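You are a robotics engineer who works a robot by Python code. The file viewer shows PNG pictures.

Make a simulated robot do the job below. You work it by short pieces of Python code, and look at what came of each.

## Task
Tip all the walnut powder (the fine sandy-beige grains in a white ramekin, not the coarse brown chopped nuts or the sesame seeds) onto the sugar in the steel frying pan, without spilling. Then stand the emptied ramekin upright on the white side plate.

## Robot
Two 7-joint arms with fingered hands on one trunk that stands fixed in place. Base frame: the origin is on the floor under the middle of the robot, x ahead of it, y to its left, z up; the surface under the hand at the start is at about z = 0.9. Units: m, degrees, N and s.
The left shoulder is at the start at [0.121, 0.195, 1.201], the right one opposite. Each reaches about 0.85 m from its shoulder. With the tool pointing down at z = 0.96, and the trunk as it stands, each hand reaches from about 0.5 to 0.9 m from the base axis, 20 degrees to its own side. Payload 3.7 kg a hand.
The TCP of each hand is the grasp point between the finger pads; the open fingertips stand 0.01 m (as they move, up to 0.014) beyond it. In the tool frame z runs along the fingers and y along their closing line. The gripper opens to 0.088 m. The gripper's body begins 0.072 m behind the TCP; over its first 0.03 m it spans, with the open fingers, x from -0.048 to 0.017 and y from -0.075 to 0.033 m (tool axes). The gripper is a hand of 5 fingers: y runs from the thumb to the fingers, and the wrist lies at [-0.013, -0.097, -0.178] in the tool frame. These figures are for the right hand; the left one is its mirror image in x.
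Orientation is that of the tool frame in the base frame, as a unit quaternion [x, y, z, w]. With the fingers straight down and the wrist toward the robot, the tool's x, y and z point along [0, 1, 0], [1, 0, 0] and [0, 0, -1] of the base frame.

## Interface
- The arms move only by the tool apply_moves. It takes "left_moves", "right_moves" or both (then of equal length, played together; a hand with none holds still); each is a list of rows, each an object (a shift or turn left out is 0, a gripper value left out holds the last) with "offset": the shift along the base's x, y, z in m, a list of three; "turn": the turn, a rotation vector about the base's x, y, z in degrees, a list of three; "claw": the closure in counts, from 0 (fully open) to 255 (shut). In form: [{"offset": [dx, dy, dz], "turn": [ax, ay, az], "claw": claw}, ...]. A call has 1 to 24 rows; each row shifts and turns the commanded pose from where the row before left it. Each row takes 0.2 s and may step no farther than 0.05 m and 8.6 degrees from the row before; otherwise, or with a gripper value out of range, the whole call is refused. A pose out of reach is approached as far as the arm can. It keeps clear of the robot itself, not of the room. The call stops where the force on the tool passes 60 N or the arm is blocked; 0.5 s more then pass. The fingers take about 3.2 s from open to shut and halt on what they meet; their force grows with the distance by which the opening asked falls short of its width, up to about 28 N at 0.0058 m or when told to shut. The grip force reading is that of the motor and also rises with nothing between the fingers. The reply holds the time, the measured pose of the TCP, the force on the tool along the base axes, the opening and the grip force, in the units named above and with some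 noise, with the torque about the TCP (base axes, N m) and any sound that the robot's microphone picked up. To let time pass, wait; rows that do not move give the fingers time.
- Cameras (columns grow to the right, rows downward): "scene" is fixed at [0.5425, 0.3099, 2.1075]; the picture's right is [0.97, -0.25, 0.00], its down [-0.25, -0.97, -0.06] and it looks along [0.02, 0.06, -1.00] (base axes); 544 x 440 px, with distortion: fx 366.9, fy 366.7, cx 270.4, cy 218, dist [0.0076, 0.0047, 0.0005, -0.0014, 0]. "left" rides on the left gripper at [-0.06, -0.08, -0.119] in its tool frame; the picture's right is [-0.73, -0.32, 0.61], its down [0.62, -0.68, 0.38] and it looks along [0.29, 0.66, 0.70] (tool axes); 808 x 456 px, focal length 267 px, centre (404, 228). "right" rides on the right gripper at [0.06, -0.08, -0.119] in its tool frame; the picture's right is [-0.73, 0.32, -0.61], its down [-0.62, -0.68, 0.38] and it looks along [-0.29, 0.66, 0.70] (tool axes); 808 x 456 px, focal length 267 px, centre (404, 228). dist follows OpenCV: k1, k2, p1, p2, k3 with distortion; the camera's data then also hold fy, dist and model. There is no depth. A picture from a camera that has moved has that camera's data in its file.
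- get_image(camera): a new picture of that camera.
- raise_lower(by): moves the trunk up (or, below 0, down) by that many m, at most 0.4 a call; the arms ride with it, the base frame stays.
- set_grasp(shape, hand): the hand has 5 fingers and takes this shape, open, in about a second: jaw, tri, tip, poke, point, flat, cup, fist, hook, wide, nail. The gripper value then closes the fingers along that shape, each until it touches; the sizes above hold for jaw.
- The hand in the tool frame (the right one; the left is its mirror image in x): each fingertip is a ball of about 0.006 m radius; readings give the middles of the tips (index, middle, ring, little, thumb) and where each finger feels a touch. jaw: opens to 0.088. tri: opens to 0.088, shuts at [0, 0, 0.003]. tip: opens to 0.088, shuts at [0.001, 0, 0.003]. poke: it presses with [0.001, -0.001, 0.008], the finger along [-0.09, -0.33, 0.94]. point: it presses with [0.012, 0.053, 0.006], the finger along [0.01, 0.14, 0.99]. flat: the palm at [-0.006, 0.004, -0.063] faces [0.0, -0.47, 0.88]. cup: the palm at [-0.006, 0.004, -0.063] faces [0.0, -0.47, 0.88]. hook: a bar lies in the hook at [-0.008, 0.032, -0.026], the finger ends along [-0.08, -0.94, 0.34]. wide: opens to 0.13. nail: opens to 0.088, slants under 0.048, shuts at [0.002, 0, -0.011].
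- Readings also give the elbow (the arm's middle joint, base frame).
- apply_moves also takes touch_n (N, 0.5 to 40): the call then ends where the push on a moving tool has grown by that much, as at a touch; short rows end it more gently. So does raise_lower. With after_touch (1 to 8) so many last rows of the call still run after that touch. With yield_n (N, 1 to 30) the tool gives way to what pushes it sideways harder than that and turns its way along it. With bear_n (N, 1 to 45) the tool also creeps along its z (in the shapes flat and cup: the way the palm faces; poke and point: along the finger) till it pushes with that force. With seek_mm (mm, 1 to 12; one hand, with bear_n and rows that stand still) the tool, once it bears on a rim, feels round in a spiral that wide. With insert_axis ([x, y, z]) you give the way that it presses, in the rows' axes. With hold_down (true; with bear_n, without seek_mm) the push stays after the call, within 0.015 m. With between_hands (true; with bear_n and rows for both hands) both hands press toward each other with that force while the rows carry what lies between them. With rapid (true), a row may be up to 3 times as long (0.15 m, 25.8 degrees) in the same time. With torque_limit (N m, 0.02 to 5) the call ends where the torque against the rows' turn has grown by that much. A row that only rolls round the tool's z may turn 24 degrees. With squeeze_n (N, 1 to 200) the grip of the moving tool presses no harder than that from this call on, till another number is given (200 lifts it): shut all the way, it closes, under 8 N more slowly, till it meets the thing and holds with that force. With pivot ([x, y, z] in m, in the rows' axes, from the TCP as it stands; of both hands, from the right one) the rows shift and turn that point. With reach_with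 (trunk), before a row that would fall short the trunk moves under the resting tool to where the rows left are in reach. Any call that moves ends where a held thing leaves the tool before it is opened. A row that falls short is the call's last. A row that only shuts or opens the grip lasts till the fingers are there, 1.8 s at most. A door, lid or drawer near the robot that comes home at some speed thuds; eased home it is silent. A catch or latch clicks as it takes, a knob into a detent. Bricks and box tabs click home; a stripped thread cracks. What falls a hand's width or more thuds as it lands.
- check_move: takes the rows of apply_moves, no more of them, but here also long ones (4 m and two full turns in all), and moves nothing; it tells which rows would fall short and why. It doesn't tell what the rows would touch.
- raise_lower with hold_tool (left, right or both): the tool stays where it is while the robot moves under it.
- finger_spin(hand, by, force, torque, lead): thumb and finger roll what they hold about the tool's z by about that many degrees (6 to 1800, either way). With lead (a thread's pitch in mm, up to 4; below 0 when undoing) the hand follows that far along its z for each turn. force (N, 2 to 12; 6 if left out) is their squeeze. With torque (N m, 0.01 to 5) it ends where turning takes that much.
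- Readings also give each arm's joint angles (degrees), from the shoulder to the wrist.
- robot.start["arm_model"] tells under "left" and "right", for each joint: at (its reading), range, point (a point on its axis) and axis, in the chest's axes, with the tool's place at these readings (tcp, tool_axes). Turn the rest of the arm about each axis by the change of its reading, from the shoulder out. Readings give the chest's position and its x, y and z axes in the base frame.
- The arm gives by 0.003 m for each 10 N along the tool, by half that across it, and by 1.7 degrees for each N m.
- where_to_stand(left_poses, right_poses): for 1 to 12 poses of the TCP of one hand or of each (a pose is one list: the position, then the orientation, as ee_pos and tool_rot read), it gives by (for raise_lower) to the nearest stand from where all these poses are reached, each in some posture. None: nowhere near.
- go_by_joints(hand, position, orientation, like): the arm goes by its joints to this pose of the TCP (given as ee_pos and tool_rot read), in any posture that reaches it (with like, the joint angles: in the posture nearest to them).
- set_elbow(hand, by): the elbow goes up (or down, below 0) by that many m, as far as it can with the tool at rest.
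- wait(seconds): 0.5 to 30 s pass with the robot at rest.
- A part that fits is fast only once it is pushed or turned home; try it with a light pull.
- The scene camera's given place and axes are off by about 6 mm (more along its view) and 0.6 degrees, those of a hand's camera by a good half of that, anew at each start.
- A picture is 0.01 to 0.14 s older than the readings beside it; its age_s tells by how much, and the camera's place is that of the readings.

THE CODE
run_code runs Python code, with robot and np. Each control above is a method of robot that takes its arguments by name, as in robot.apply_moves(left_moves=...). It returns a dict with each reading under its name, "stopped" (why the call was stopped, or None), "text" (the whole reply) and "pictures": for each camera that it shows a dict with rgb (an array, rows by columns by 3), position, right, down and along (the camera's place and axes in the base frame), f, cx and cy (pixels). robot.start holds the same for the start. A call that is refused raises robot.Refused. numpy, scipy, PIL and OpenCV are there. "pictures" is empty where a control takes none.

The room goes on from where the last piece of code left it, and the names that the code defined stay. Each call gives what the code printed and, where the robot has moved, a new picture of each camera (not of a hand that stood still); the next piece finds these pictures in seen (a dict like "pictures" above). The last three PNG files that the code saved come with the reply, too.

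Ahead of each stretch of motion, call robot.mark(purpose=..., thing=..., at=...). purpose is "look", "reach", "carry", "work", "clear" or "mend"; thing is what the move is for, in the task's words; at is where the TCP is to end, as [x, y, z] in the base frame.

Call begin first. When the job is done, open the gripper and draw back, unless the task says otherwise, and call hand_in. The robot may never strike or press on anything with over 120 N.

Request:
begin()

```text
The code runs in /workdir/runs/start0.
time_s: 0.0
left_ee_pos: [0.3714, 0.4699, 1.3007]
left_tool_rot: [0.707, 0.707, 0.0, 0.0]
left_ft_force: [0.0, 0.1, -0.2]
left_wrist_torque: [0.04, 0.0, -0.02]
left_opening: 0.0876
left_finger_force: 0.1
left_shape: jaw
left_fingertips: [[-0.0048, 0.0494, 0.0018], [0.0089, 0.0496, 0.0033], [0.023, 0.0492, -0.0001], [0.0351, 0.0477, -0.0158], [0.0002, -0.0498, 0.0007]]
left_joint angles: [13.3, 86.3, 63.1, 107.8, 95.3, -115.1, 16.0]
left_elbow: [0.1351, 0.5291, 1.2074]
right_ee_pos: [0.5974, 0.0062, 1.3353]
right_tool_rot: [0.707, 0.708, 0.0, 0.0]
right_ft_force: [0.8, -0.4, -0.4]
right_wrist_torque: [0.01, 0.02, 0.01]
right_opening: 0.0877
right_finger_force: 0.1
right_shape: jaw
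right_fingertips: [[0.0052, 0.0489, 0.0017], [-0.0091, 0.0502, 0.003], [-0.0229, 0.0505, -0.0002], [-0.0366, 0.048, -0.0159], [0.0004, -0.0502, 0.0006]]
right_joint angles: [131.6, 16.1, -72.3, 81.1, -101.5, 103.3, -117.7]
right_elbow: [0.4072, -0.2585, 1.3616]
trunk travel left (down, up): [-0.221, 0.194]
chest position: [0.1018, -0.0005, 1.2064]
chest axes: [[0.9707, 0.0004, -0.2402], [-0.0004, 1.0, 0.0], [0.2402, 0.0001, 0.9707]]
at 0 s; pictures: scene, right, left
```

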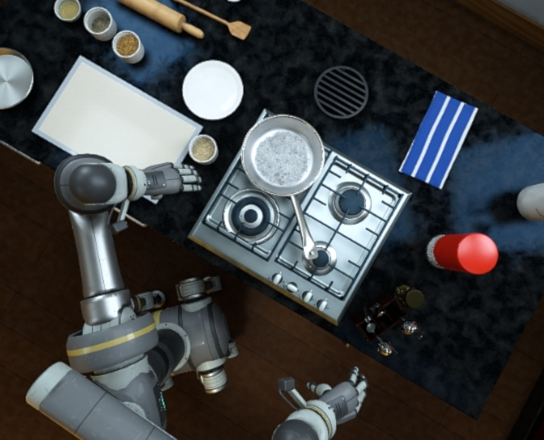

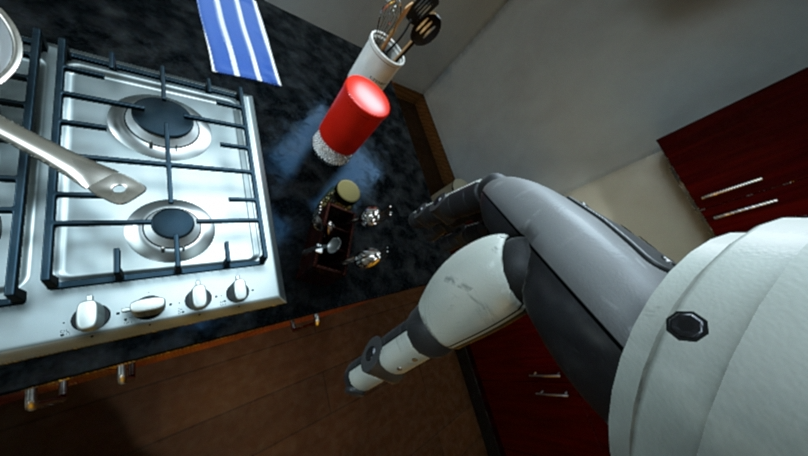

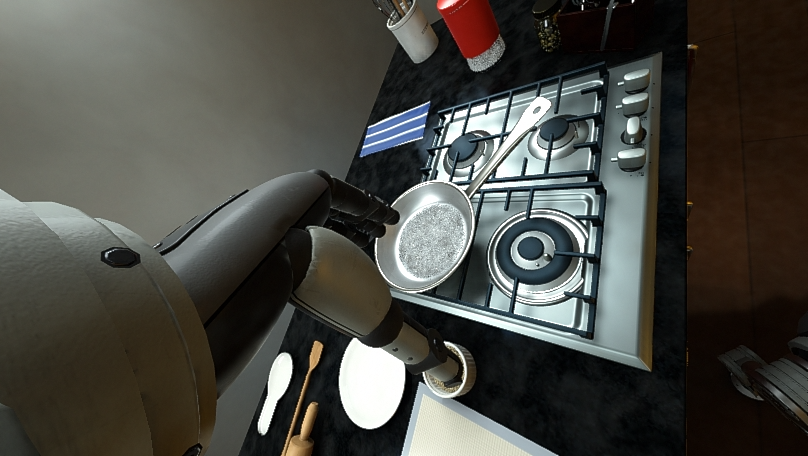

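```python
from PIL import Image
import cv2, json
S=robot.start
print(S.keys())
for k,p in S['pictures'].items():
    print(k,{a:(b if a!='rgb' else b.shape) for a,b in p.items()})
print(json.dumps(S['arm_model'],default=str))
im=Image.fromarray(S['pictures']['scene']['rgb'])
im.crop((0,0,300,240)).resize((1500,1200),Image.LANCZOS).save('a.png')
im=Image.fromarray(S['pictures']['left']['rgb'])
im.crop((320,160,620,456)).resize((1200,1184),Image.LANCZOS).save('b.png')
```

```text
dict_keys(['stopped', 'text', 'time_s', 'left_ee_pos', 'left_tool_rot', 'left_ft_force', 'left_wrist_torque', 'left_opening', 'left_finger_force', 'left_shape', 'left_fingertips', 'left_joint angles', 'left_elbow', 'right_ee_pos', 'right_tool_rot', 'right_ft_force', 'right_wrist_torque', 'right_opening', 'right_finger_force', 'right_shape', 'right_fingertips', 'right_joint angles', 'right_elbow', 'trunk travel left (down, up)', 'chest position', 'chest axes', 'pictures', 'arm_model'])
scene {'position': array([0.5425, 0.3099, 2.1075]), 'right': array([ 0.9691, -0.2468,  0.    ]), 'down': array([-0.2463, -0.9671, -0.0639]), 'along': array([ 0.0158,  0.062 , -0.998 ]), 'f': 366.9, 'cx': 270.4, 'cy': 218.0, 'fy': 366.7, 'dist': array([ 0.0076,  0.0047,  0.0005, -0.0014,  0.    ]), 'model': 'radial', 'age_s': 0.136, 'rgb': (440, 544, 3)}
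right {'position': array([0.5178, 0.0657, 1.4552]), 'right': array([ 0.3243, -0.7244,  0.6083]), 'down': array([-0.6805, -0.6253, -0.3819]), 'along': array([ 0.6571, -0.2902, -0.6957]), 'f': 267.0, 'cx': 404.0, 'cy': 228.0, 'age_s': 0.123, 'rgb': (456, 808, 3)}
left {'position': array([0.2899, 0.4088, 1.4191]), 'right': array([-0.3221, -0.727 , -0.6065]), 'down': array([-0.6826,  0.6222, -0.3833]), 'along': array([ 0.656 ,  0.2906, -0.6966]), 'f': 267.0, 'cx': 404.0, 'cy': 228.0, 'age_s': 0.102, 'rgb': (456, 808, 3)}
{"left": {"at": [13.31, 86.33, 63.13, 107.79, 95.27, -115.12, 16.04], "range": [[-66.0, 170.0], [-23.0, 147.0], [-147.0, 147.0], [2.0, 144.0], [-164.0, 164.0], [-115.0, 115.0], [-172.0, 172.0]], "point": [[0.02, 0.125, 0.0], [0.02, 0.195, 0.0], [0.0215, 0.2946, -0.0062], [0.0319, 0.5288, 0.0084], [0.0561, 0.5332, 0.1082], [0.1018, 0.4809, 0.3052], [0.1445, 0.4809, 0.2705]], "axis": [[0.0, -1.0, 0.0], [0.9731, 0.0, 0.2303], [-0.0147, -0.998, 0.0622], [0.9719, -0.0289, -0.2335], [-0.2191, 0.2505, -0.943], [-0.1746, -0.9609, -0.2147], [-0.7761, 0.0001, 0.6306]], "slides": [false, false, false, false, false, false, false], "tcp": [0.2386, 0.4683, 0.1559], "tool_axes": [[0.0004, 1.0, 0.0003], [0.9707, -0.0005, 0.2403], [0.2403, 0.0002, -0.9707]]}, "right": {"at": [131.55, 16.07, -72.32, 81.11, -101.45, 103.27, -117.69], "range": [[-66.0, 170.0], [-23.0, 147.0], [-147.0, 147.0], [2.0, 144.0], [-164.0, 164.0], [-115.0, 115.0], [-172.0, 172.0]], "point": [[0.02, -0.125, 0.0], [0.02, -0.195, 0.0], [0.0918, -0.2226, 0.0636], [0.2592, -0.2596, 0.2242], [0.2911, -0.1874, 0.2899], [0.3134, -0.0073, 0.3935], [0.3561, -0.0073, 0.3588]], "axis": [[0.0, -1.0, 0.0], [0.6633, 0.0, -0.7484], [0.7191, -0.2768, 0.6374], [-0.6949, -0.2918, 0.6573], [0.1071, 0.8618, 0.4958], [-0.559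, 0.4646, -0.6868], [0.7757, 0.0003, -0.6311]], "slides": [false, false, false, false, false, false, false], "tcp": [0.4501, 0.0053, 0.2441], "tool_axes": [[-0.0003, 1.0, 0.0], [0.9709, 0.0003, 0.2396], [0.2396, 0.0001, -0.9709]]}}
at 0 s; pictures: a.png, b.png
```

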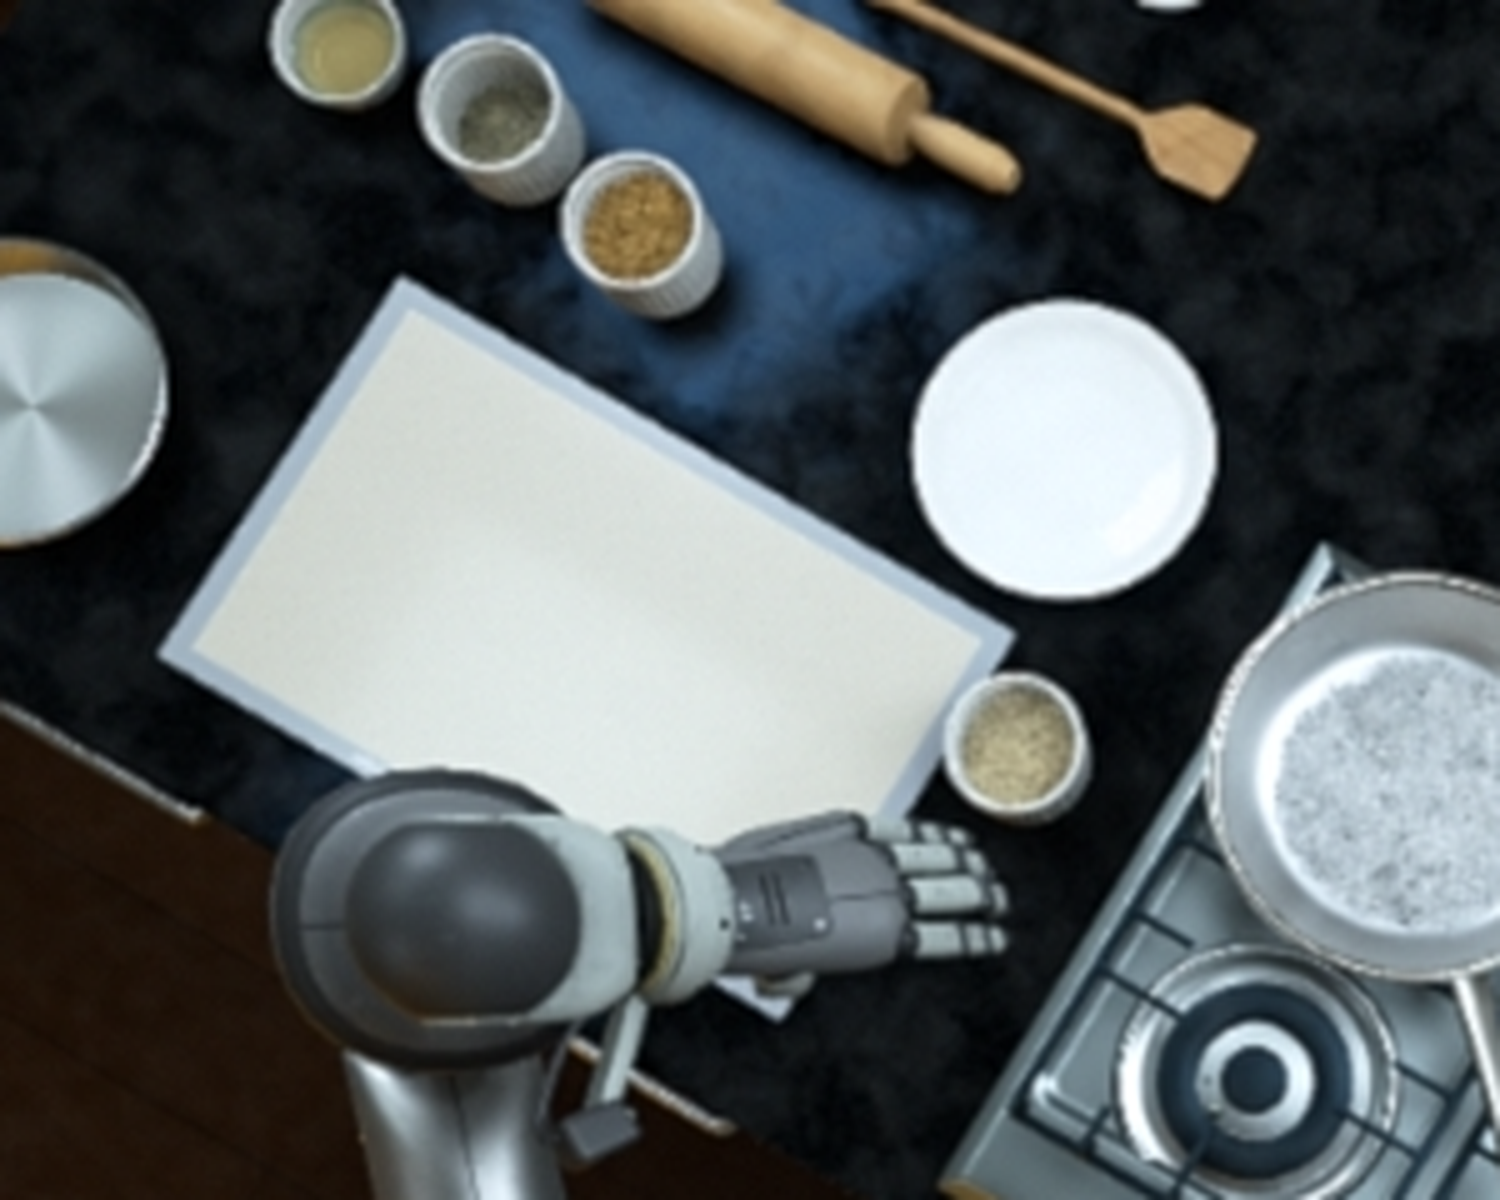

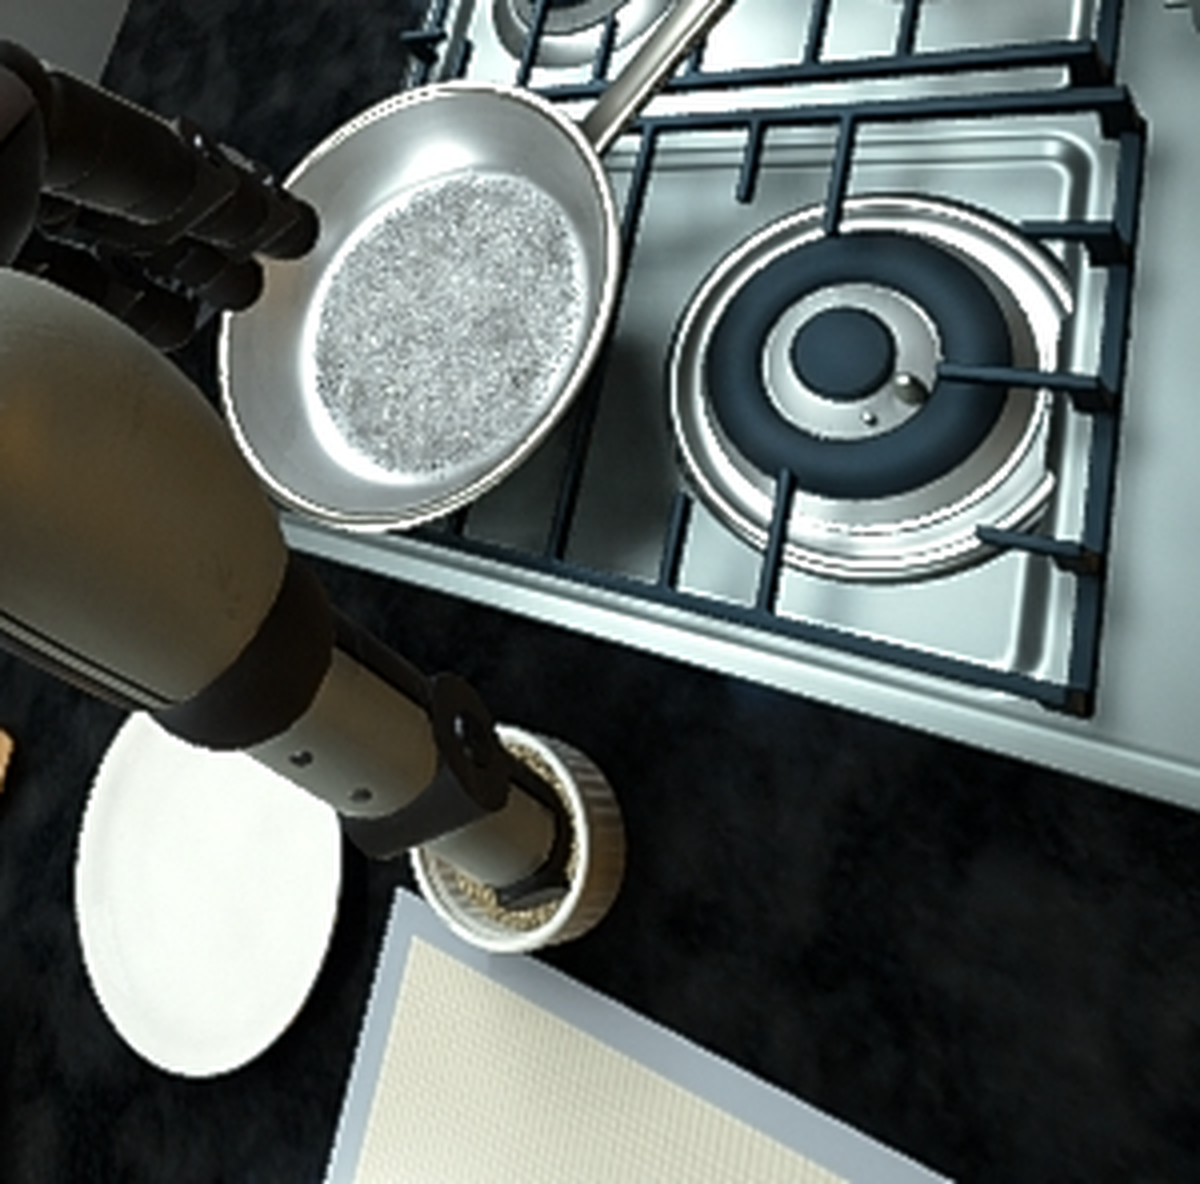

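```python
def avg(cam,n=8):
    L=[robot.get_image(camera=cam)['pictures'][cam] for _ in range(n)]
    p=dict(L[-1]); p['rgb']=np.mean([l['rgb'].astype(float) for l in L],0).round().astype(np.uint8)
    return p
sc0=avg('scene',12); l0=avg('left',6); r0=avg('right',4)
im=Image.fromarray(sc0['rgb'])
out=Image.new('RGB',(1500,500))
for i,(u,v) in enumerate([(100,24),(128,47),(203,149)]):
    out.paste(im.crop((u-22,v-22,u+22,v+22)).resize((500,500),Image.BICUBIC),(500*i,0))
out.save('a.png')
im.resize((1632,1320),Image.LANCZOS).save('b.png')
Image.fromarray(l0['rgb']).crop((400,320,500,420)).resize((1000,1000),Image.BICUBIC).save('c.png')
```

```text
at 0 s; pictures: a.png, b.png, c.png
```

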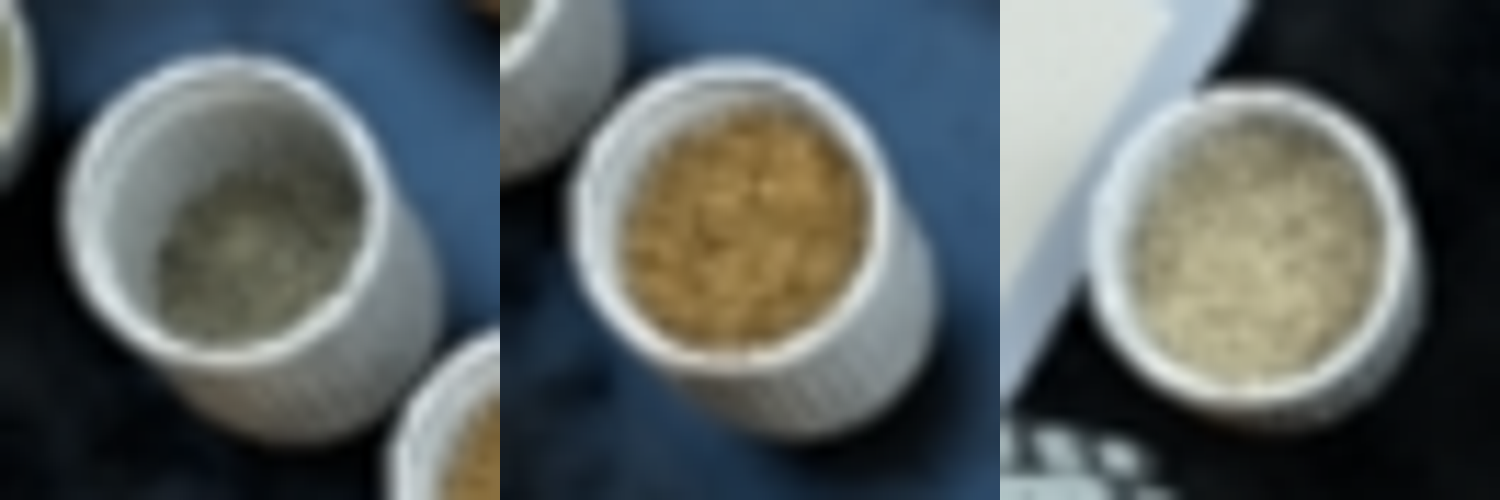

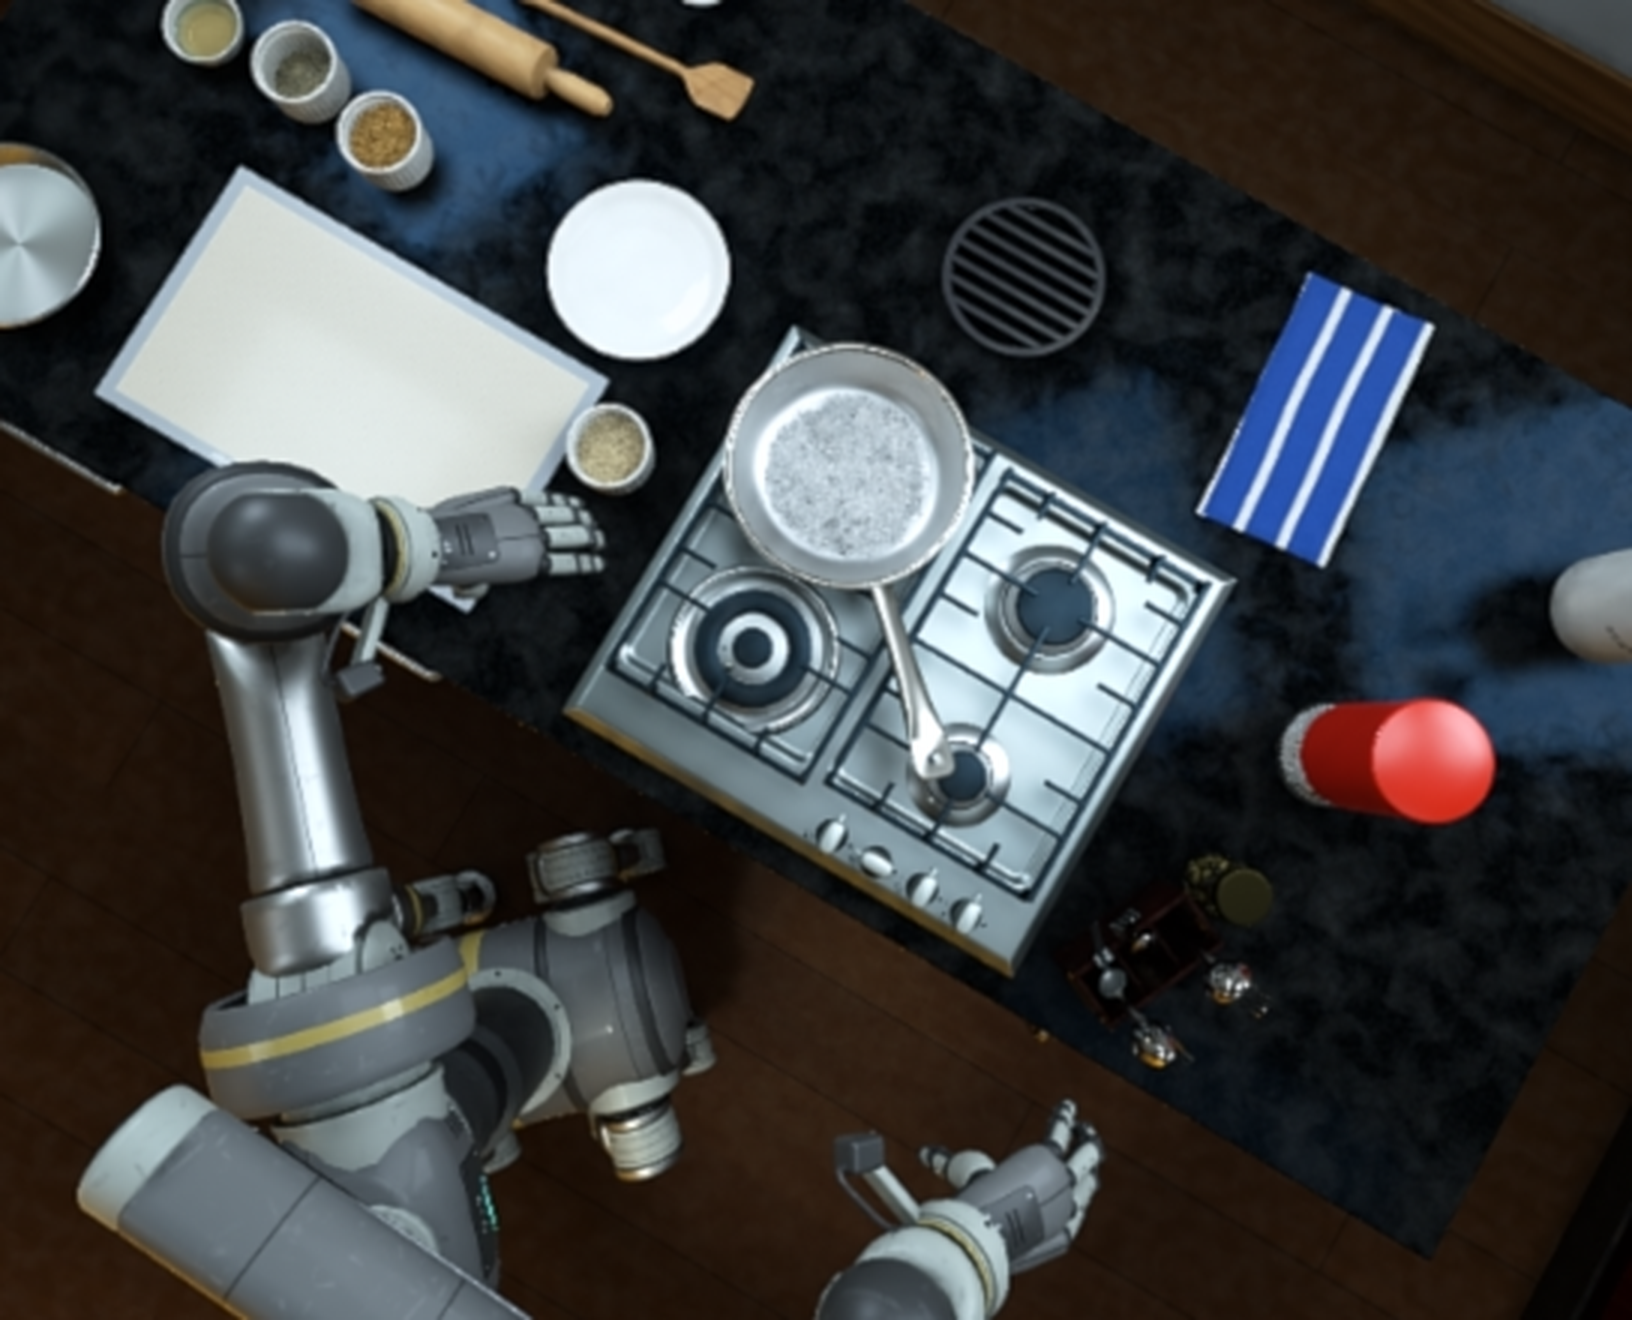

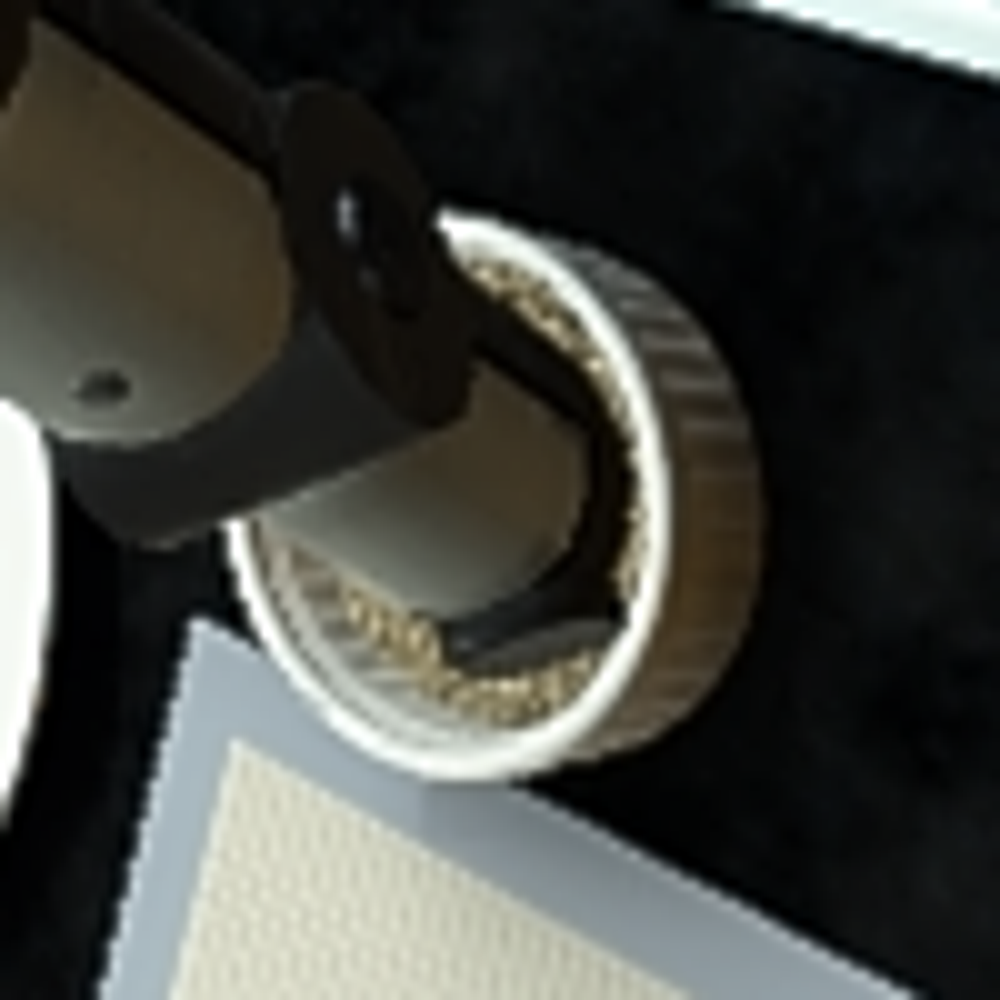

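```python
from scipy.spatial.transform import Rotation as Rot
from scipy.optimize import least_squares
from scipy.ndimage import map_coordinates
def camR(p): return np.array([p['right'],p['down'],p['along']])
def K(p): return np.array([[p['f'],0,p['cx']],[0,p.get('fy',p['f']),p['cy']],[0,0,1.]])
def proj(p,X):
    X=np.atleast_2d(X); c=(X-p['position'])@camR(p).T
    uv,_=cv2.projectPoints(c.reshape(-1,1,3),np.zeros(3),np.zeros(3),K(p),np.array(p.get('dist',np.zeros(5))))
    return uv.reshape(-1,2)
def ray(p,u,v):
    n=cv2.undistortPoints(np.array([[[u,v]]],float),K(p),np.array(p.get('dist',np.zeros(5)))).ravel()
    d=np.array([n[0],n[1],1])@camR(p); return d/np.linalg.norm(d)
def onz(p,u,v,z):
    d=ray(p,u,v); return p['position']+d*(z-p['position'][2])/d[2]
def tri(obs):
    A=np.zeros((3,3));b=np.zeros(3)
    for p,u,v in obs:
        d=ray(p,u,v);M=np.eye(3)-np.outer(d,d);A+=M;b+=M@p['position']
    X=np.linalg.solve(A,b)
    return X,[np.round(proj(p,X)[0]-[u,v],1) for p,u,v in obs]
np.set_printoptions(precision=4,suppress=True,linewidth=150)
print('mat corner',tri([(sc0,1017/5-.5,634/5-.5),(l0,400+19.4-.5,320+61.7-.5)]))
print('stove corner',tri([(sc0,564/3-.5,713/3-.5),(l0,651,370)]))
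print('stove corner R',tri([(sc0,1013/3-.5,978/3-.5),(l0,661,52),(r0,286,303)]))
print('towel',tri([(sc0,1325/3-.5,568/3-.5),(l0,430,101),(r0,281,85)]))
print('handle hole',tri([(sc0,935/3-.5,760/3-.5),(l0,537,109),(r0,118,188)]))
def circ(c,r,n=90):
    t=np.linspace(0,2*np.pi,n,endpoint=False); return np.c_[c[0]+r*np.cos(t),c[1]+r*np.sin(t),np.full(n,c[2])]
def fitc(obs,x0):
    def res(x):
        o=[]
        for p,pts in obs:
            for u,v in pts:
                X=onz(p,u,v,x[2]); o.append(np.hypot(*(X[:2]-x[:2]))-x[3])
        return o
    s=least_squares(res,x0); return s.x,np.abs(s.fun).max()
k=44/500
ps=[(181+(u-1000)*k-.5,127+v*k-.5) for u,v in [(1255,84),(1415,245),(1255,412),(1088,250),(1370,130),(1135,365),(1370,360)]]
pl=[(400+u/10-.5,320+v/10-.5) for u,v in [(450,210),(570,270),(640,370),(670,500),(645,650),(570,745),(470,782),(350,740),(270,640),(228,540)]]
print('rim',fitc([(sc0,ps),(l0,pl)],[.4,.6,.96,.04]))
ps=[(u/3-.5,v/3-.5) for u,v in [(850,342),(974,465),(850,590),(724,465),(938,378),(762,553),(762,378)]]
pl=[(320+u/4-.5,160+v/4-.5) for u,v in [(470,82),(620,230),(360,532),(219,360),(560,400),(570,115),(330,135),(470,490)]]
print('pan',fitc([(sc0,ps),(l0,pl)],[.6,.6,.96,.12]))
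ps=[(u/5-.5,v/5-.5) for u,v in [(1065,297),(1218,450),(1065,602),(911,450)]]
pl=[(320+u/4-.5,160+v/4-.5) for u,v in [(76,880),(195,1078),(341,860),(130,718),(300,1000),(105,1005)]]
print('plate',fitc([(sc0,ps),(l0,pl)],[.5,.8,.92,.1]))
```

```text
mat corner (array([0.4207, 0.7336, 0.9122]), [array([0.3, 0.2]), array([-0.3,  0.6])])
stove corner (array([0.2877, 0.3905, 0.9225]), [array([ 0.1, -0.4]), array([1.2, 0. ])])
stove corner R (array([ 0.6865, -0.0062,  0.9019]), [array([ 0.5, -0. ]), array([ 3.5, -0.6]), array([-0.8, -1.9])])
towel (array([1.134 , 0.338 , 0.9078]), [array([ 1.2, -0. ]), array([ 0.9, -0.4]), array([-1.8, -0.8])])
handle hole (array([0.649 , 0.2502, 1.0459]), [array([ 0.1, -0.4]), array([ 1.2, -0.2]), array([-0.1, -0.7])])
rim (array([0.408 , 0.6489, 0.9557, 0.0451]), np.float64(0.002403998393695414))
pan (array([0.6444, 0.5564, 1.0071, 0.1258]), np.float64(0.0035827312850060244))
plate (array([0.4836, 0.8405, 0.9282, 0.1   ]), np.float64(0.0035697185758294253))
at 0 s; pictures: none, as the robot has not moved
```

```python
def overlay(p,curves,box,s,fn=None):
    x0,y0,x1,y1=box
    a=np.array(Image.fromarray(p['rgb']).crop(box).resize(((x1-x0)*s,(y1-y0)*s),Image.BICUBIC))
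    cols=[(255,0,0),(0,255,0),(0,128,255),(255,0,255),(255,255,0)]
    for i,C in enumerate(curves):
        for u,v in proj(p,C):
            if abs(u)<5000 and abs(v)<5000: cv2.circle(a,(int((u+.5-x0)*s),int((v+.5-y0)*s)),2,cols[i%5],-1)
    if fn: Image.fromarray(a).save(fn)
    return a
def gam(p,g=0.6):
    q=dict(p); q['rgb']=(255*(p['rgb']/255.)**g).astype(np.uint8); return q
cs=[circ([.408,.649,.956],.044),circ([.408,.649,.905],.040)]
a=overlay(gam(sc0),cs,(178,124,228,174),16); b=overlay(gam(l0),cs,(410,330,490,410),10)
Image.fromarray(np.hstack([a,b])).save('a.png')
c=onz(sc0,125.7,43.5,.96);print(c)
c2=onz(sc0,97.2,20.2,.96);print(c2)
cs=[circ(c,.044),circ([c[0],c[1],.905],.040),circ(c2,.044),circ([c2[0],c2[1],.905],.040)]
overlay(gam(sc0),cs,(75,0,155,75),14,'b.png');
```

```text
[0.249  1.0419 0.96  ]
[0.1779 1.1393 0.96  ]
at 0 s; pictures: a.png, b.png
```

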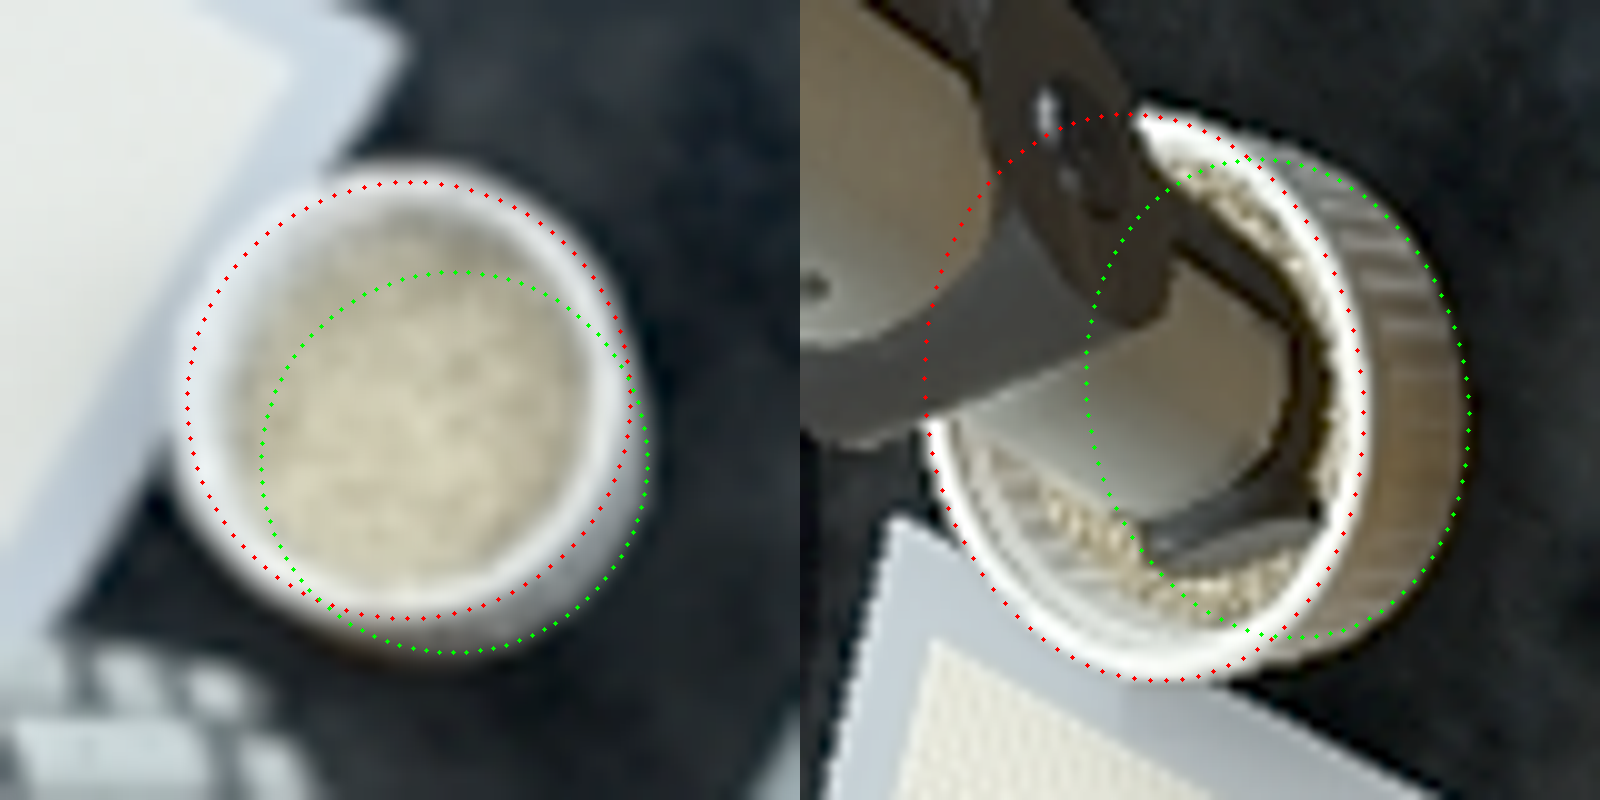

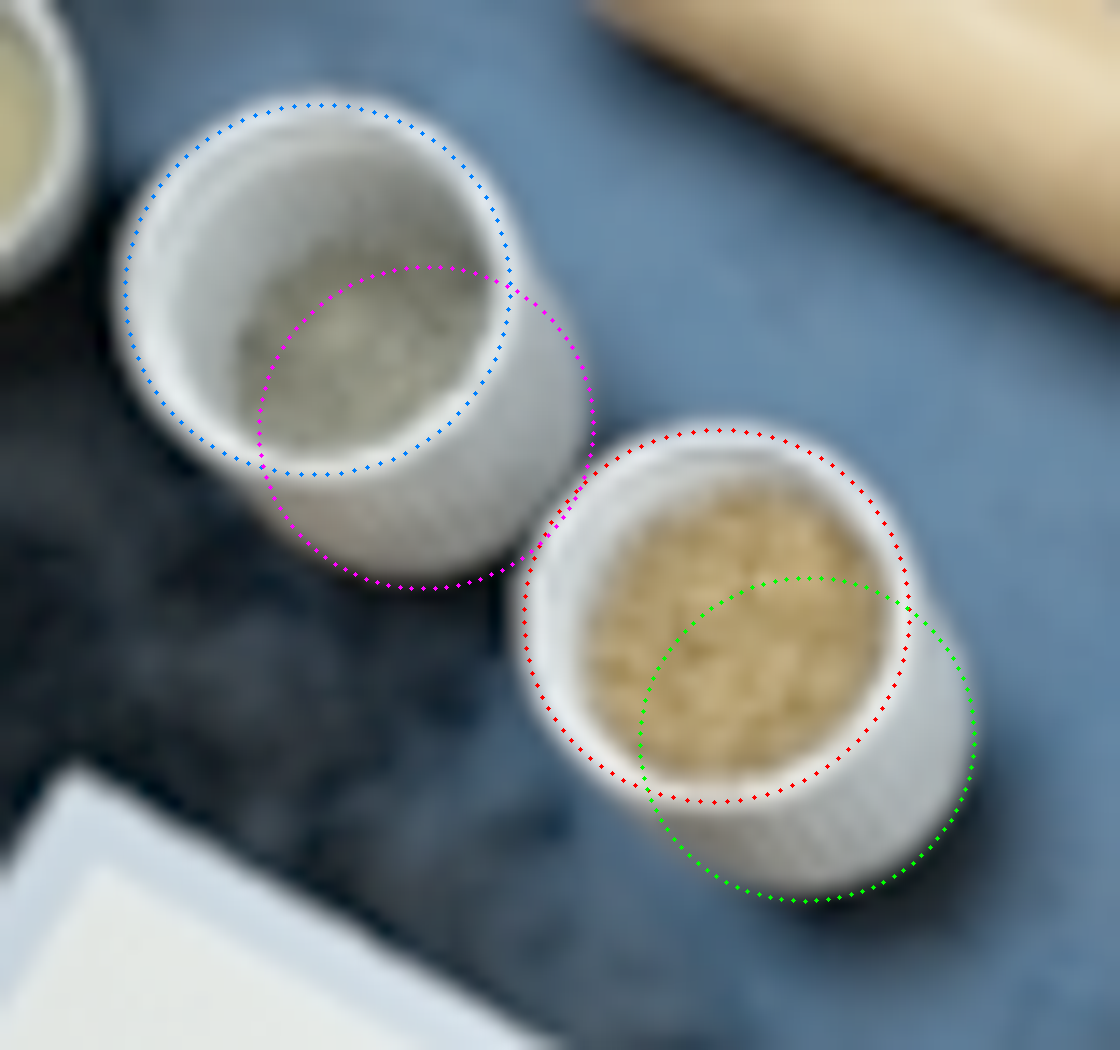

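```python
AM=S['arm_model']['left']
q0=np.array(AM['at']);RG=np.array(AM['range']);PT=np.array(AM['point']);AX=np.array(AM['axis']);AX/=np.linalg.norm(AX,axis=1)[:,None]
CP=np.array(S['chest position']);CR=np.array(S['chest axes']).T
def fk(q):
    R=np.eye(3);t=np.zeros(3);P=[];A=[]
    for i in range(7):
        P.append(CP+CR@(R@PT[i]+t));A.append(CR@R@AX[i])
        Ri=Rot.from_rotvec(AX[i]*np.radians(q[i]-q0[i])).as_matrix()
        t=R@(PT[i]-Ri@PT[i])+t;R=R@Ri
    return CP+CR@(R@np.array(AM['tcp'])+t),CR@R@np.array(AM['tool_axes']).T,np.array(P),np.array(A)
def ik(q,p,R,it=30):
    q=q.copy()
    for _ in range(it):
        pp,RR,P,A=fk(q)
        e=np.r_[p-pp,0.3*Rot.from_matrix(R@RR.T).as_rotvec()]
        if np.linalg.norm(e)<2e-4:break
        J=np.vstack([np.cross(A,pp-P).T,0.3*A.T])
        q=np.clip(q+np.degrees(J.T@np.linalg.solve(J@J.T+1e-4*np.eye(6),e)),RG[:,0],RG[:,1])
    return q,np.linalg.norm(e)
UP=np.array([0,0,1.])
def hd(a): return np.array([np.cos(np.radians(a)),np.sin(np.radians(a)),0])
def Rg(al,th):
    h=hd(al);t=np.radians(th);z=np.cos(t)*h-np.sin(t)*UP;x=-np.sin(t)*h-np.cos(t)*UP
    return np.c_[x,np.cross(z,x),z]
def interp(p0,R0,p1,R1,n):
    rv=Rot.from_matrix(R1@R0.T).as_rotvec()
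    return [(p0+(p1-p0)*s,Rot.from_rotvec(rv*s).as_matrix()@R0) for s in np.arange(1,n+1)/n]
pS=np.array(S['left_ee_pos']);RS=Rot.from_quat(S['left_tool_rot']).as_matrix()
print(fk(q0)[:2])
ram=np.array([.408,.649,.905]);pan=np.array([.644,.556,1.005]);plate=np.array([.484,.84,.915])
def follow(q,path):
    m=0
    for p,R in path:
        q,e=ik(q,p,R);m=max(m,e)
    return q,m
for al,be in [(-45,0),(-30,15),(-15,15),(-15,30),(0,30),(0,45),(15,45)]:
    th=38;R=Rg(al,th);pg=ram+[0,0,.032]
    q,m=follow(q0,interp(pS,RS,pg,R,20));print('al,be',al,be);print(' grasp',q.round(),round(m,4),fk(q)[2][3])
    d=hd(al-be);a=np.cross(UP,d);lip0=ram+d*.044+[0,0,.05];lip=pan-d*.02+[0,0,.05]
    q,m=follow(q,interp(pg,R,pg+lip-lip0,R,10));qq=q.copy()
    for tau in range(0,141,10):
        T=Rot.from_rotvec(a*np.radians(tau)).as_matrix();p=lip+T@(pg-lip0)
        q,e=ik(q,p,T@R)
        if tau in(0,70,140):print(' tau',tau,q.round(),round(e,4),'elb',fk(q)[2][3],'wr',fk(q)[2][5],'cam',p+T@R@[-.06,-.08,-.119])
    q,m=follow(qq,interp(pg+lip-lip0,R,plate+[0,0,.032],R,10));print(' plate',q.round(),round(m,4),fk(q)[2][3])
```

```text
(array([0.3707, 0.4679, 1.3004]), array([[ 0.0001,  1.    ,  0.0001],
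       [ 1.    , -0.0001,  0.0002],
       [ 0.0002,  0.0001, -1.    ]]))
al,be -45 0
 grasp [ 14.  35.  70.  80.  67. -85.   5.] 0.0 [0.132  0.4087 0.9454]
 tau 0 [ 39.  42.  40.  76.  55. -77.  24.] 0.0 elb [0.2428 0.4304 0.9986] wr [0.4257 0.6373 1.1365] cam [0.502  0.5849 1.1575]
 tau 70 [  69.   55.  -18.   76.   19. -101.   23.] 0.0 elb [0.3023 0.4605 1.1116] wr [0.5691 0.4938 1.2632] cam [0.617  0.4698 1.1848]
 tau 140 [  85.   36.  -63.   47.  -20. -105.    1.] 0.0 elb [0.3939 0.3705 1.1223] wr [0.7023 0.3606 1.1159] cam [0.6745 0.4123 1.0413]
 plate [ 170.   93. -147.    2.  -38.   79. -172.] 0.4103 [0.1428 0.5277 1.1889]
al,be -30 15
 grasp [ 15.  27.  71.  92.  56. -78.  17.] 0.0 [0.1338 0.3711 0.9183]
 tau 0 [ 38.  34.  42.  88.  37. -75.  38.] 0.0 elb [0.2498 0.3973 0.9694] wr [0.4222 0.5912 1.1365] cam [0.5095 0.5604 1.1575]
 tau 70 [ 58.  52.  -9.  86.   4. -97.  30.] 0.0 elb [0.2892 0.4529 1.0726] wr [0.5517 0.4618 1.2349] cam [0.614  0.4559 1.1635]
 tau 140 [  74.   43.  -53.   65.  -32. -101.    3.] 0.0 elb [0.3568 0.4021 1.0877] wr [0.6613 0.3522 1.0965] cam [0.6538 0.4161 1.0267]
 plate [ 97.  67. -33.   2. 110. -63. -41.] 0.3426 [0.267  0.495  1.2098]
al,be -15 15
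 grasp [ 16.  20.  70. 102.  42. -72.  30.] 0.0 [0.1407 0.3356 0.8994]
 tau 0 [ 38.  25.  43. 100.  17. -76.  50.] 0.0 elb [0.2628 0.3514 0.9429] wr [0.4207 0.5326 1.1365] cam [0.513  0.5254 1.1575]
 tau 70 [  63.   44.   -8.   82.  -12. -107.   34.] 0.0 elb [0.3227 0.4228 1.0641] wr [0.5792 0.4411 1.2349] cam [0.641  0.4515 1.1635]
 tau 140 [  82.   30.  -51.   38.  -38. -102.    6.] 0.0 elb [0.4057 0.3424 1.1078] wr [0.7134 0.3636 1.0965] cam [0.6896 0.4234 1.0267]
 plate [ 51.  60.  54.  20.  48. -49.  -2.] 0.0002 [0.2226 0.4944 1.0948]
al,be -15 30
 grasp [ 16.  20.  70. 102.  42. -72.  30.] 0.0 [0.1407 0.3356 0.8994]
 tau 0 [ 40.  26.  43.  96.  18. -74.  49.] 0.0 elb [0.269  0.3594 0.9514] wr [0.4308 0.5459 1.1365] cam [0.5231 0.5387 1.1575]
 tau 70 [ 50.  44.  -0.  93. -15. -91.  34.] 0.0 elb [0.2868 0.4258 1.0264] wr [0.5425 0.4342 1.199 ] cam [0.616  0.4458 1.1401]
 tau 140 [ 61.  45. -40.  76. -45. -90.   6.] 0.0 elb [0.3204 0.4146 1.0484] wr [0.6222 0.3545 1.072 ] cam [0.6362 0.4256 1.0107]
 plate [ 51.  60.  54.  20.  48. -49.  -2.] 0.0002 [0.2226 0.4944 1.0948]
al,be 0 30
 grasp [ 17.  14.  67. 110.  24. -67.  45.] 0.0 [0.1524 0.3042 0.8875]
 tau 0 [ 42.  17.  41. 104.  -3. -75.  60.] 0.0 elb [0.2881 0.3118 0.937 ] wr [0.4407 0.4911 1.1365] cam [0.5317 0.508  1.1575]
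 tau 70 [ 56.  35.   0.  87. -33. -99.  36.] 0.0 elb [0.3269 0.3858 1.0207] wr [0.5775 0.4121 1.199 ] cam [0.6455 0.4423 1.1401]
 tau 140 [ 68.  34. -36.  57. -55. -95.   6.] 0.0 elb [0.3672 0.3658 1.054 ] wr [0.6751 0.3557 1.072 ] cam [0.6702 0.428  1.0107]
 plate [ 40.  47.  58.  48.  30. -47.  29.] 0.0001 [0.2258 0.4558 1.0216]
al,be 0 45
 grasp [ 17.  14.  67. 110.  24. -67.  45.] 0.0 [0.1524 0.3042 0.8875]
 tau 0 [ 44.  19.  41. 100.  -3. -74.  60.] 0.0 elb [0.2939 0.3204 0.9448] wr [0.4509 0.5043 1.1365] cam [0.5419 0.5213 1.1575]
 tau 70 [ 45.  34.   6.  95. -36. -82.  39.] 0.0 elb [0.2889 0.3848 0.9842] wr [0.5423 0.4129 1.1581] cam [0.6229 0.4403 1.116 ]
 tau 140 [ 48.  43. -25.  82. -60. -76.  13.] 0.0 elb [0.2846 0.4123 1.0081] wr [0.5879 0.3673 1.044 ] cam [0.623  0.4402 0.9942]
 plate [ 40.  47.  58.  48.  30. -47.  29.] 0.0001 [0.2257 0.4559 1.0216]
al,be 15 45
 grasp [ 20.  10.  62. 114.   3. -65.  61.] 0.0 [0.1672 0.28   0.8819]
 tau 0 [ 46.  12.  38. 104. -24. -75.  72.] 0.0 elb [0.3102 0.2806 0.9399] wr [0.4708 0.4561 1.1365] cam [0.5544 0.496  1.1575]
 tau 70 [ 52.  27.   5.  88. -53. -89.  42.] 0.0 elb [0.3286 0.3471 0.9887] wr [0.5828 0.3915 1.1581] cam [0.6536 0.4387 1.116 ]
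 tau 140 [ 56.  33. -22.  68. -70. -82.  10.] 0.0 elb [0.3322 0.3667 1.0081] wr [0.6386 0.3592 1.044 ] cam [0.6537 0.4387 0.9942]
 plate [ 40.  41.  56.  58.   6. -45.  55.] 0.0 [0.2397 0.4309 0.9974]
at 0 s; pictures: none, as the robot has not moved
```

```python
for uv in [(0,140),(150,226),(340,338),(477,418)]:
    X=onz(sc0,*uv,.905);print(X,X[0]+X[1])
for uv in [(688,450),(688,300),(688,100)]:
    X=onz(l0,*uv,.905);print(X,X[0]+X[1])
def rows_from(p,R,path,claw=None):
    rows=[]
    for i,(p1,R1) in enumerate(path):
        r={'offset':(p1-p).tolist(),'turn':np.degrees(Rot.from_matrix(R1@R.T).as_rotvec()).tolist()}
        if claw is not None: r['claw']=int(claw[i] if hasattr(claw,'__len__') else claw)
        rows.append(r);p,R=p1,R1
    return rows
AL,TH,BE=-20,38,20
RG0=Rg(AL,TH);pg=ram+[0,0,.032]
pre=pg-hd(AL)*.085+UP*.085
rows=rows_from(pS,RS,interp(pS,RS,pre,RG0,16))
print(rows[0])
r=robot.check_move(left_moves=rows);print(r)
q=q0
for p,R in interp(pS,RS,pre,RG0,16):
    q,e=ik(q,p,R);print(q.round(),fk(q)[2][3],fk(q)[2][5])
```

```text
[-0.2393  0.8555  0.905 ] 0.6162055446129027
[0.1733 0.4565 0.905 ] 0.6297438850734953
[ 0.6831 -0.0452  0.905 ] 0.6378689992010345
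[ 1.0384 -0.3897  0.905 ] 0.6486899742382661
[0.2112 0.4195 0.905 ] 0.6307328858270167
[0.3359 0.2968 0.905 ] 0.6326766576870265
[0.5743 0.0621 0.905 ] 0.6363929206619664
{'offset': [-0.0027046170479251286, 0.013010732011417614, -0.01741875000000004], 'turn': [-2.8248273194899043, -1.9779653832475592, 4.055430023783336]}
{'stopped': None, 'text': 'every row is in reach\nleft fingertips at the last pose, as now bent (base frame): [[0.349, 0.721, 1.024], [0.342, 0.724, 1.013], [0.332, 0.728, 1.004], [0.312, 0.733, 1.003], [0.312, 0.629, 1.021]]', 'every row is in reach': '', 'left fingertips at the last pose, as now bent (base frame)': [[0.349, 0.721, 1.024], [0.342, 0.724, 1.013], [0.332, 0.728, 1.004], [0.312, 0.733, 1.003], [0.312, 0.629, 1.021]], 'pictures': {}}
[  12.   82.   66.  109.   92. -115.   17.] [0.1327 0.5277 1.1796] [0.2648 0.4971 1.4569]
[  10.   77.   69.  110.   88. -115.   19.] [0.129  0.5251 1.1537] [0.2551 0.5109 1.4351]
[  10.   73.   70.  111.   85. -115.   20.] [0.1262 0.5205 1.1284] [0.2456 0.5241 1.413 ]
[  10.   68.   72.  112.   82. -115.   20.] [0.1238 0.5141 1.1041] [0.2362 0.5365 1.3907]
[  10.   64.   73.  113.   78. -114.   21.] [0.1212 0.5062 1.0813] [0.2271 0.5482 1.3681]
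[  10.   60.   75.  113.   75. -113.   21.] [0.1185 0.4972 1.0601] [0.2183 0.5592 1.3455]
[   9.   56.   76.  113.   72. -111.   21.] [0.1159 0.4872 1.0405] [0.2098 0.5696 1.3228]
[   9.   53.   77.  113.   70. -110.   22.] [0.1136 0.4765 1.0226] [0.2017 0.5793 1.3   ]
[   9.   49.   78.  112.   67. -108.   22.] [0.1117 0.4654 1.0063] [0.1941 0.5883 1.2772]
[  10.   46.   79.  111.   65. -105.   22.] [0.1106 0.4542 0.9916] [0.1869 0.5968 1.2545]
[  10.   43.   80.  110.   62. -103.   23.] [0.1102 0.4429 0.9784] [0.1803 0.6047 1.2318]
[  10.   40.   81.  109.   60. -100.   23.] [0.1108 0.432  0.9668] [0.1742 0.6121 1.2093]
[ 11.  38.  82. 107.  58. -98.  24.] [0.1123 0.4215 0.9566] [0.1688 0.619  1.187 ]
[ 12.  35.  82. 106.  56. -95.  25.] [0.1148 0.4117 0.9478] [0.1639 0.6255 1.1649]
[ 12.  33.  83. 104.  54. -92.  26.] [0.1181 0.4027 0.9403] [0.1596 0.6317 1.1431]
[ 13.  32.  84. 102.  52. -90.  27.] [0.1221 0.3947 0.9341] [0.156  0.6376 1.1215]
at 0 s; pictures: scene
```

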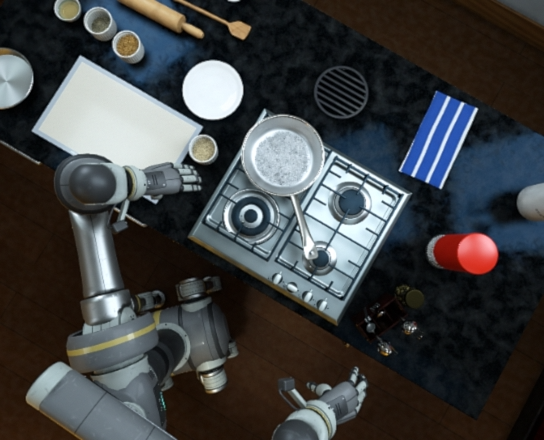

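```python
AL,TH=-40,36
RG0=Rg(AL,TH);pg=ram+[0,0,.033]
pre=pg-hd(AL)*.10+UP*.13
def ease(n):
    v=np.minimum(1,np.minimum(np.arange(1,n+1),np.arange(n,0,-1))/3.);return np.cumsum(v)/v.sum()
def interp_e(p0,R0,p1,R1,n):
    rv=Rot.from_matrix(R1@R0.T).as_rotvec()
    return [(p0+(p1-p0)*s,Rot.from_rotvec(rv*s).as_matrix()@R0) for s in ease(n)]
def show(r):
    print('stopped',r['stopped'])
    print('\n'.join(l for l in r['text'].split('\n') if not l.startswith('right_')))
path=interp_e(pS,RS,pre,RG0,15)
rows=rows_from(pS,RS,path)
print(pre,max(np.linalg.norm(r['turn']) for r in rows),robot.check_move(left_moves=rows)['text'])
robot.mark(purpose='reach',thing='white ramekin of walnut powder',at=pg.tolist())
r=robot.set_grasp(shape='wide',hand='left')
r=robot.apply_moves(left_moves=rows);show(r)
cp,cR=path[-1]
```

```text
[0.3314 0.7133 1.068 ] 5.560780137744502 every row is in reach
left fingertips at the last pose, as now bent (base frame): [[0.366, 0.746, 1.07], [0.361, 0.752, 1.058], [0.353, 0.758, 1.049], [0.336, 0.77, 1.048], [0.299, 0.673, 1.067]]
stopped None
time_s: 4.4
left_ee_pos: [0.331, 0.7096, 1.0671]
left_tool_rot: [0.303, 0.838, -0.156, 0.427]
left_ft_force: [0.4, 0.0, 0.7]
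left_wrist_torque: [0.03, 0.0, 0.01]
left_opening: 0.1295
left_finger_force: 0.1
left_shape: wide
left_fingertips: [[-0.0049, 0.0695, -0.0118], [0.0093, 0.0711, -0.011], [0.0236, 0.071, -0.0141], [0.0382, 0.0644, -0.0305], [-0.001, -0.0706, -0.0132]]
left_joint angles: [-1.9, 50.7, 82.8, 76.1, 80.3, -88.3, 15.2]
left_elbow: [0.0724, 0.4719, 1.0181]
left joints allow a turn about the tool's z of: [70.0, -110.0]
trunk travel left (down, up): [-0.221, 0.194]
chest position: [0.1018, -0.0006, 1.2063]
chest axes: [[0.9707, 0.0, -0.2403], [0.0, 1.0, 0.0001], [0.2403, -0.0001, 0.9707]]
at 4 s; pictures: scene, left
```

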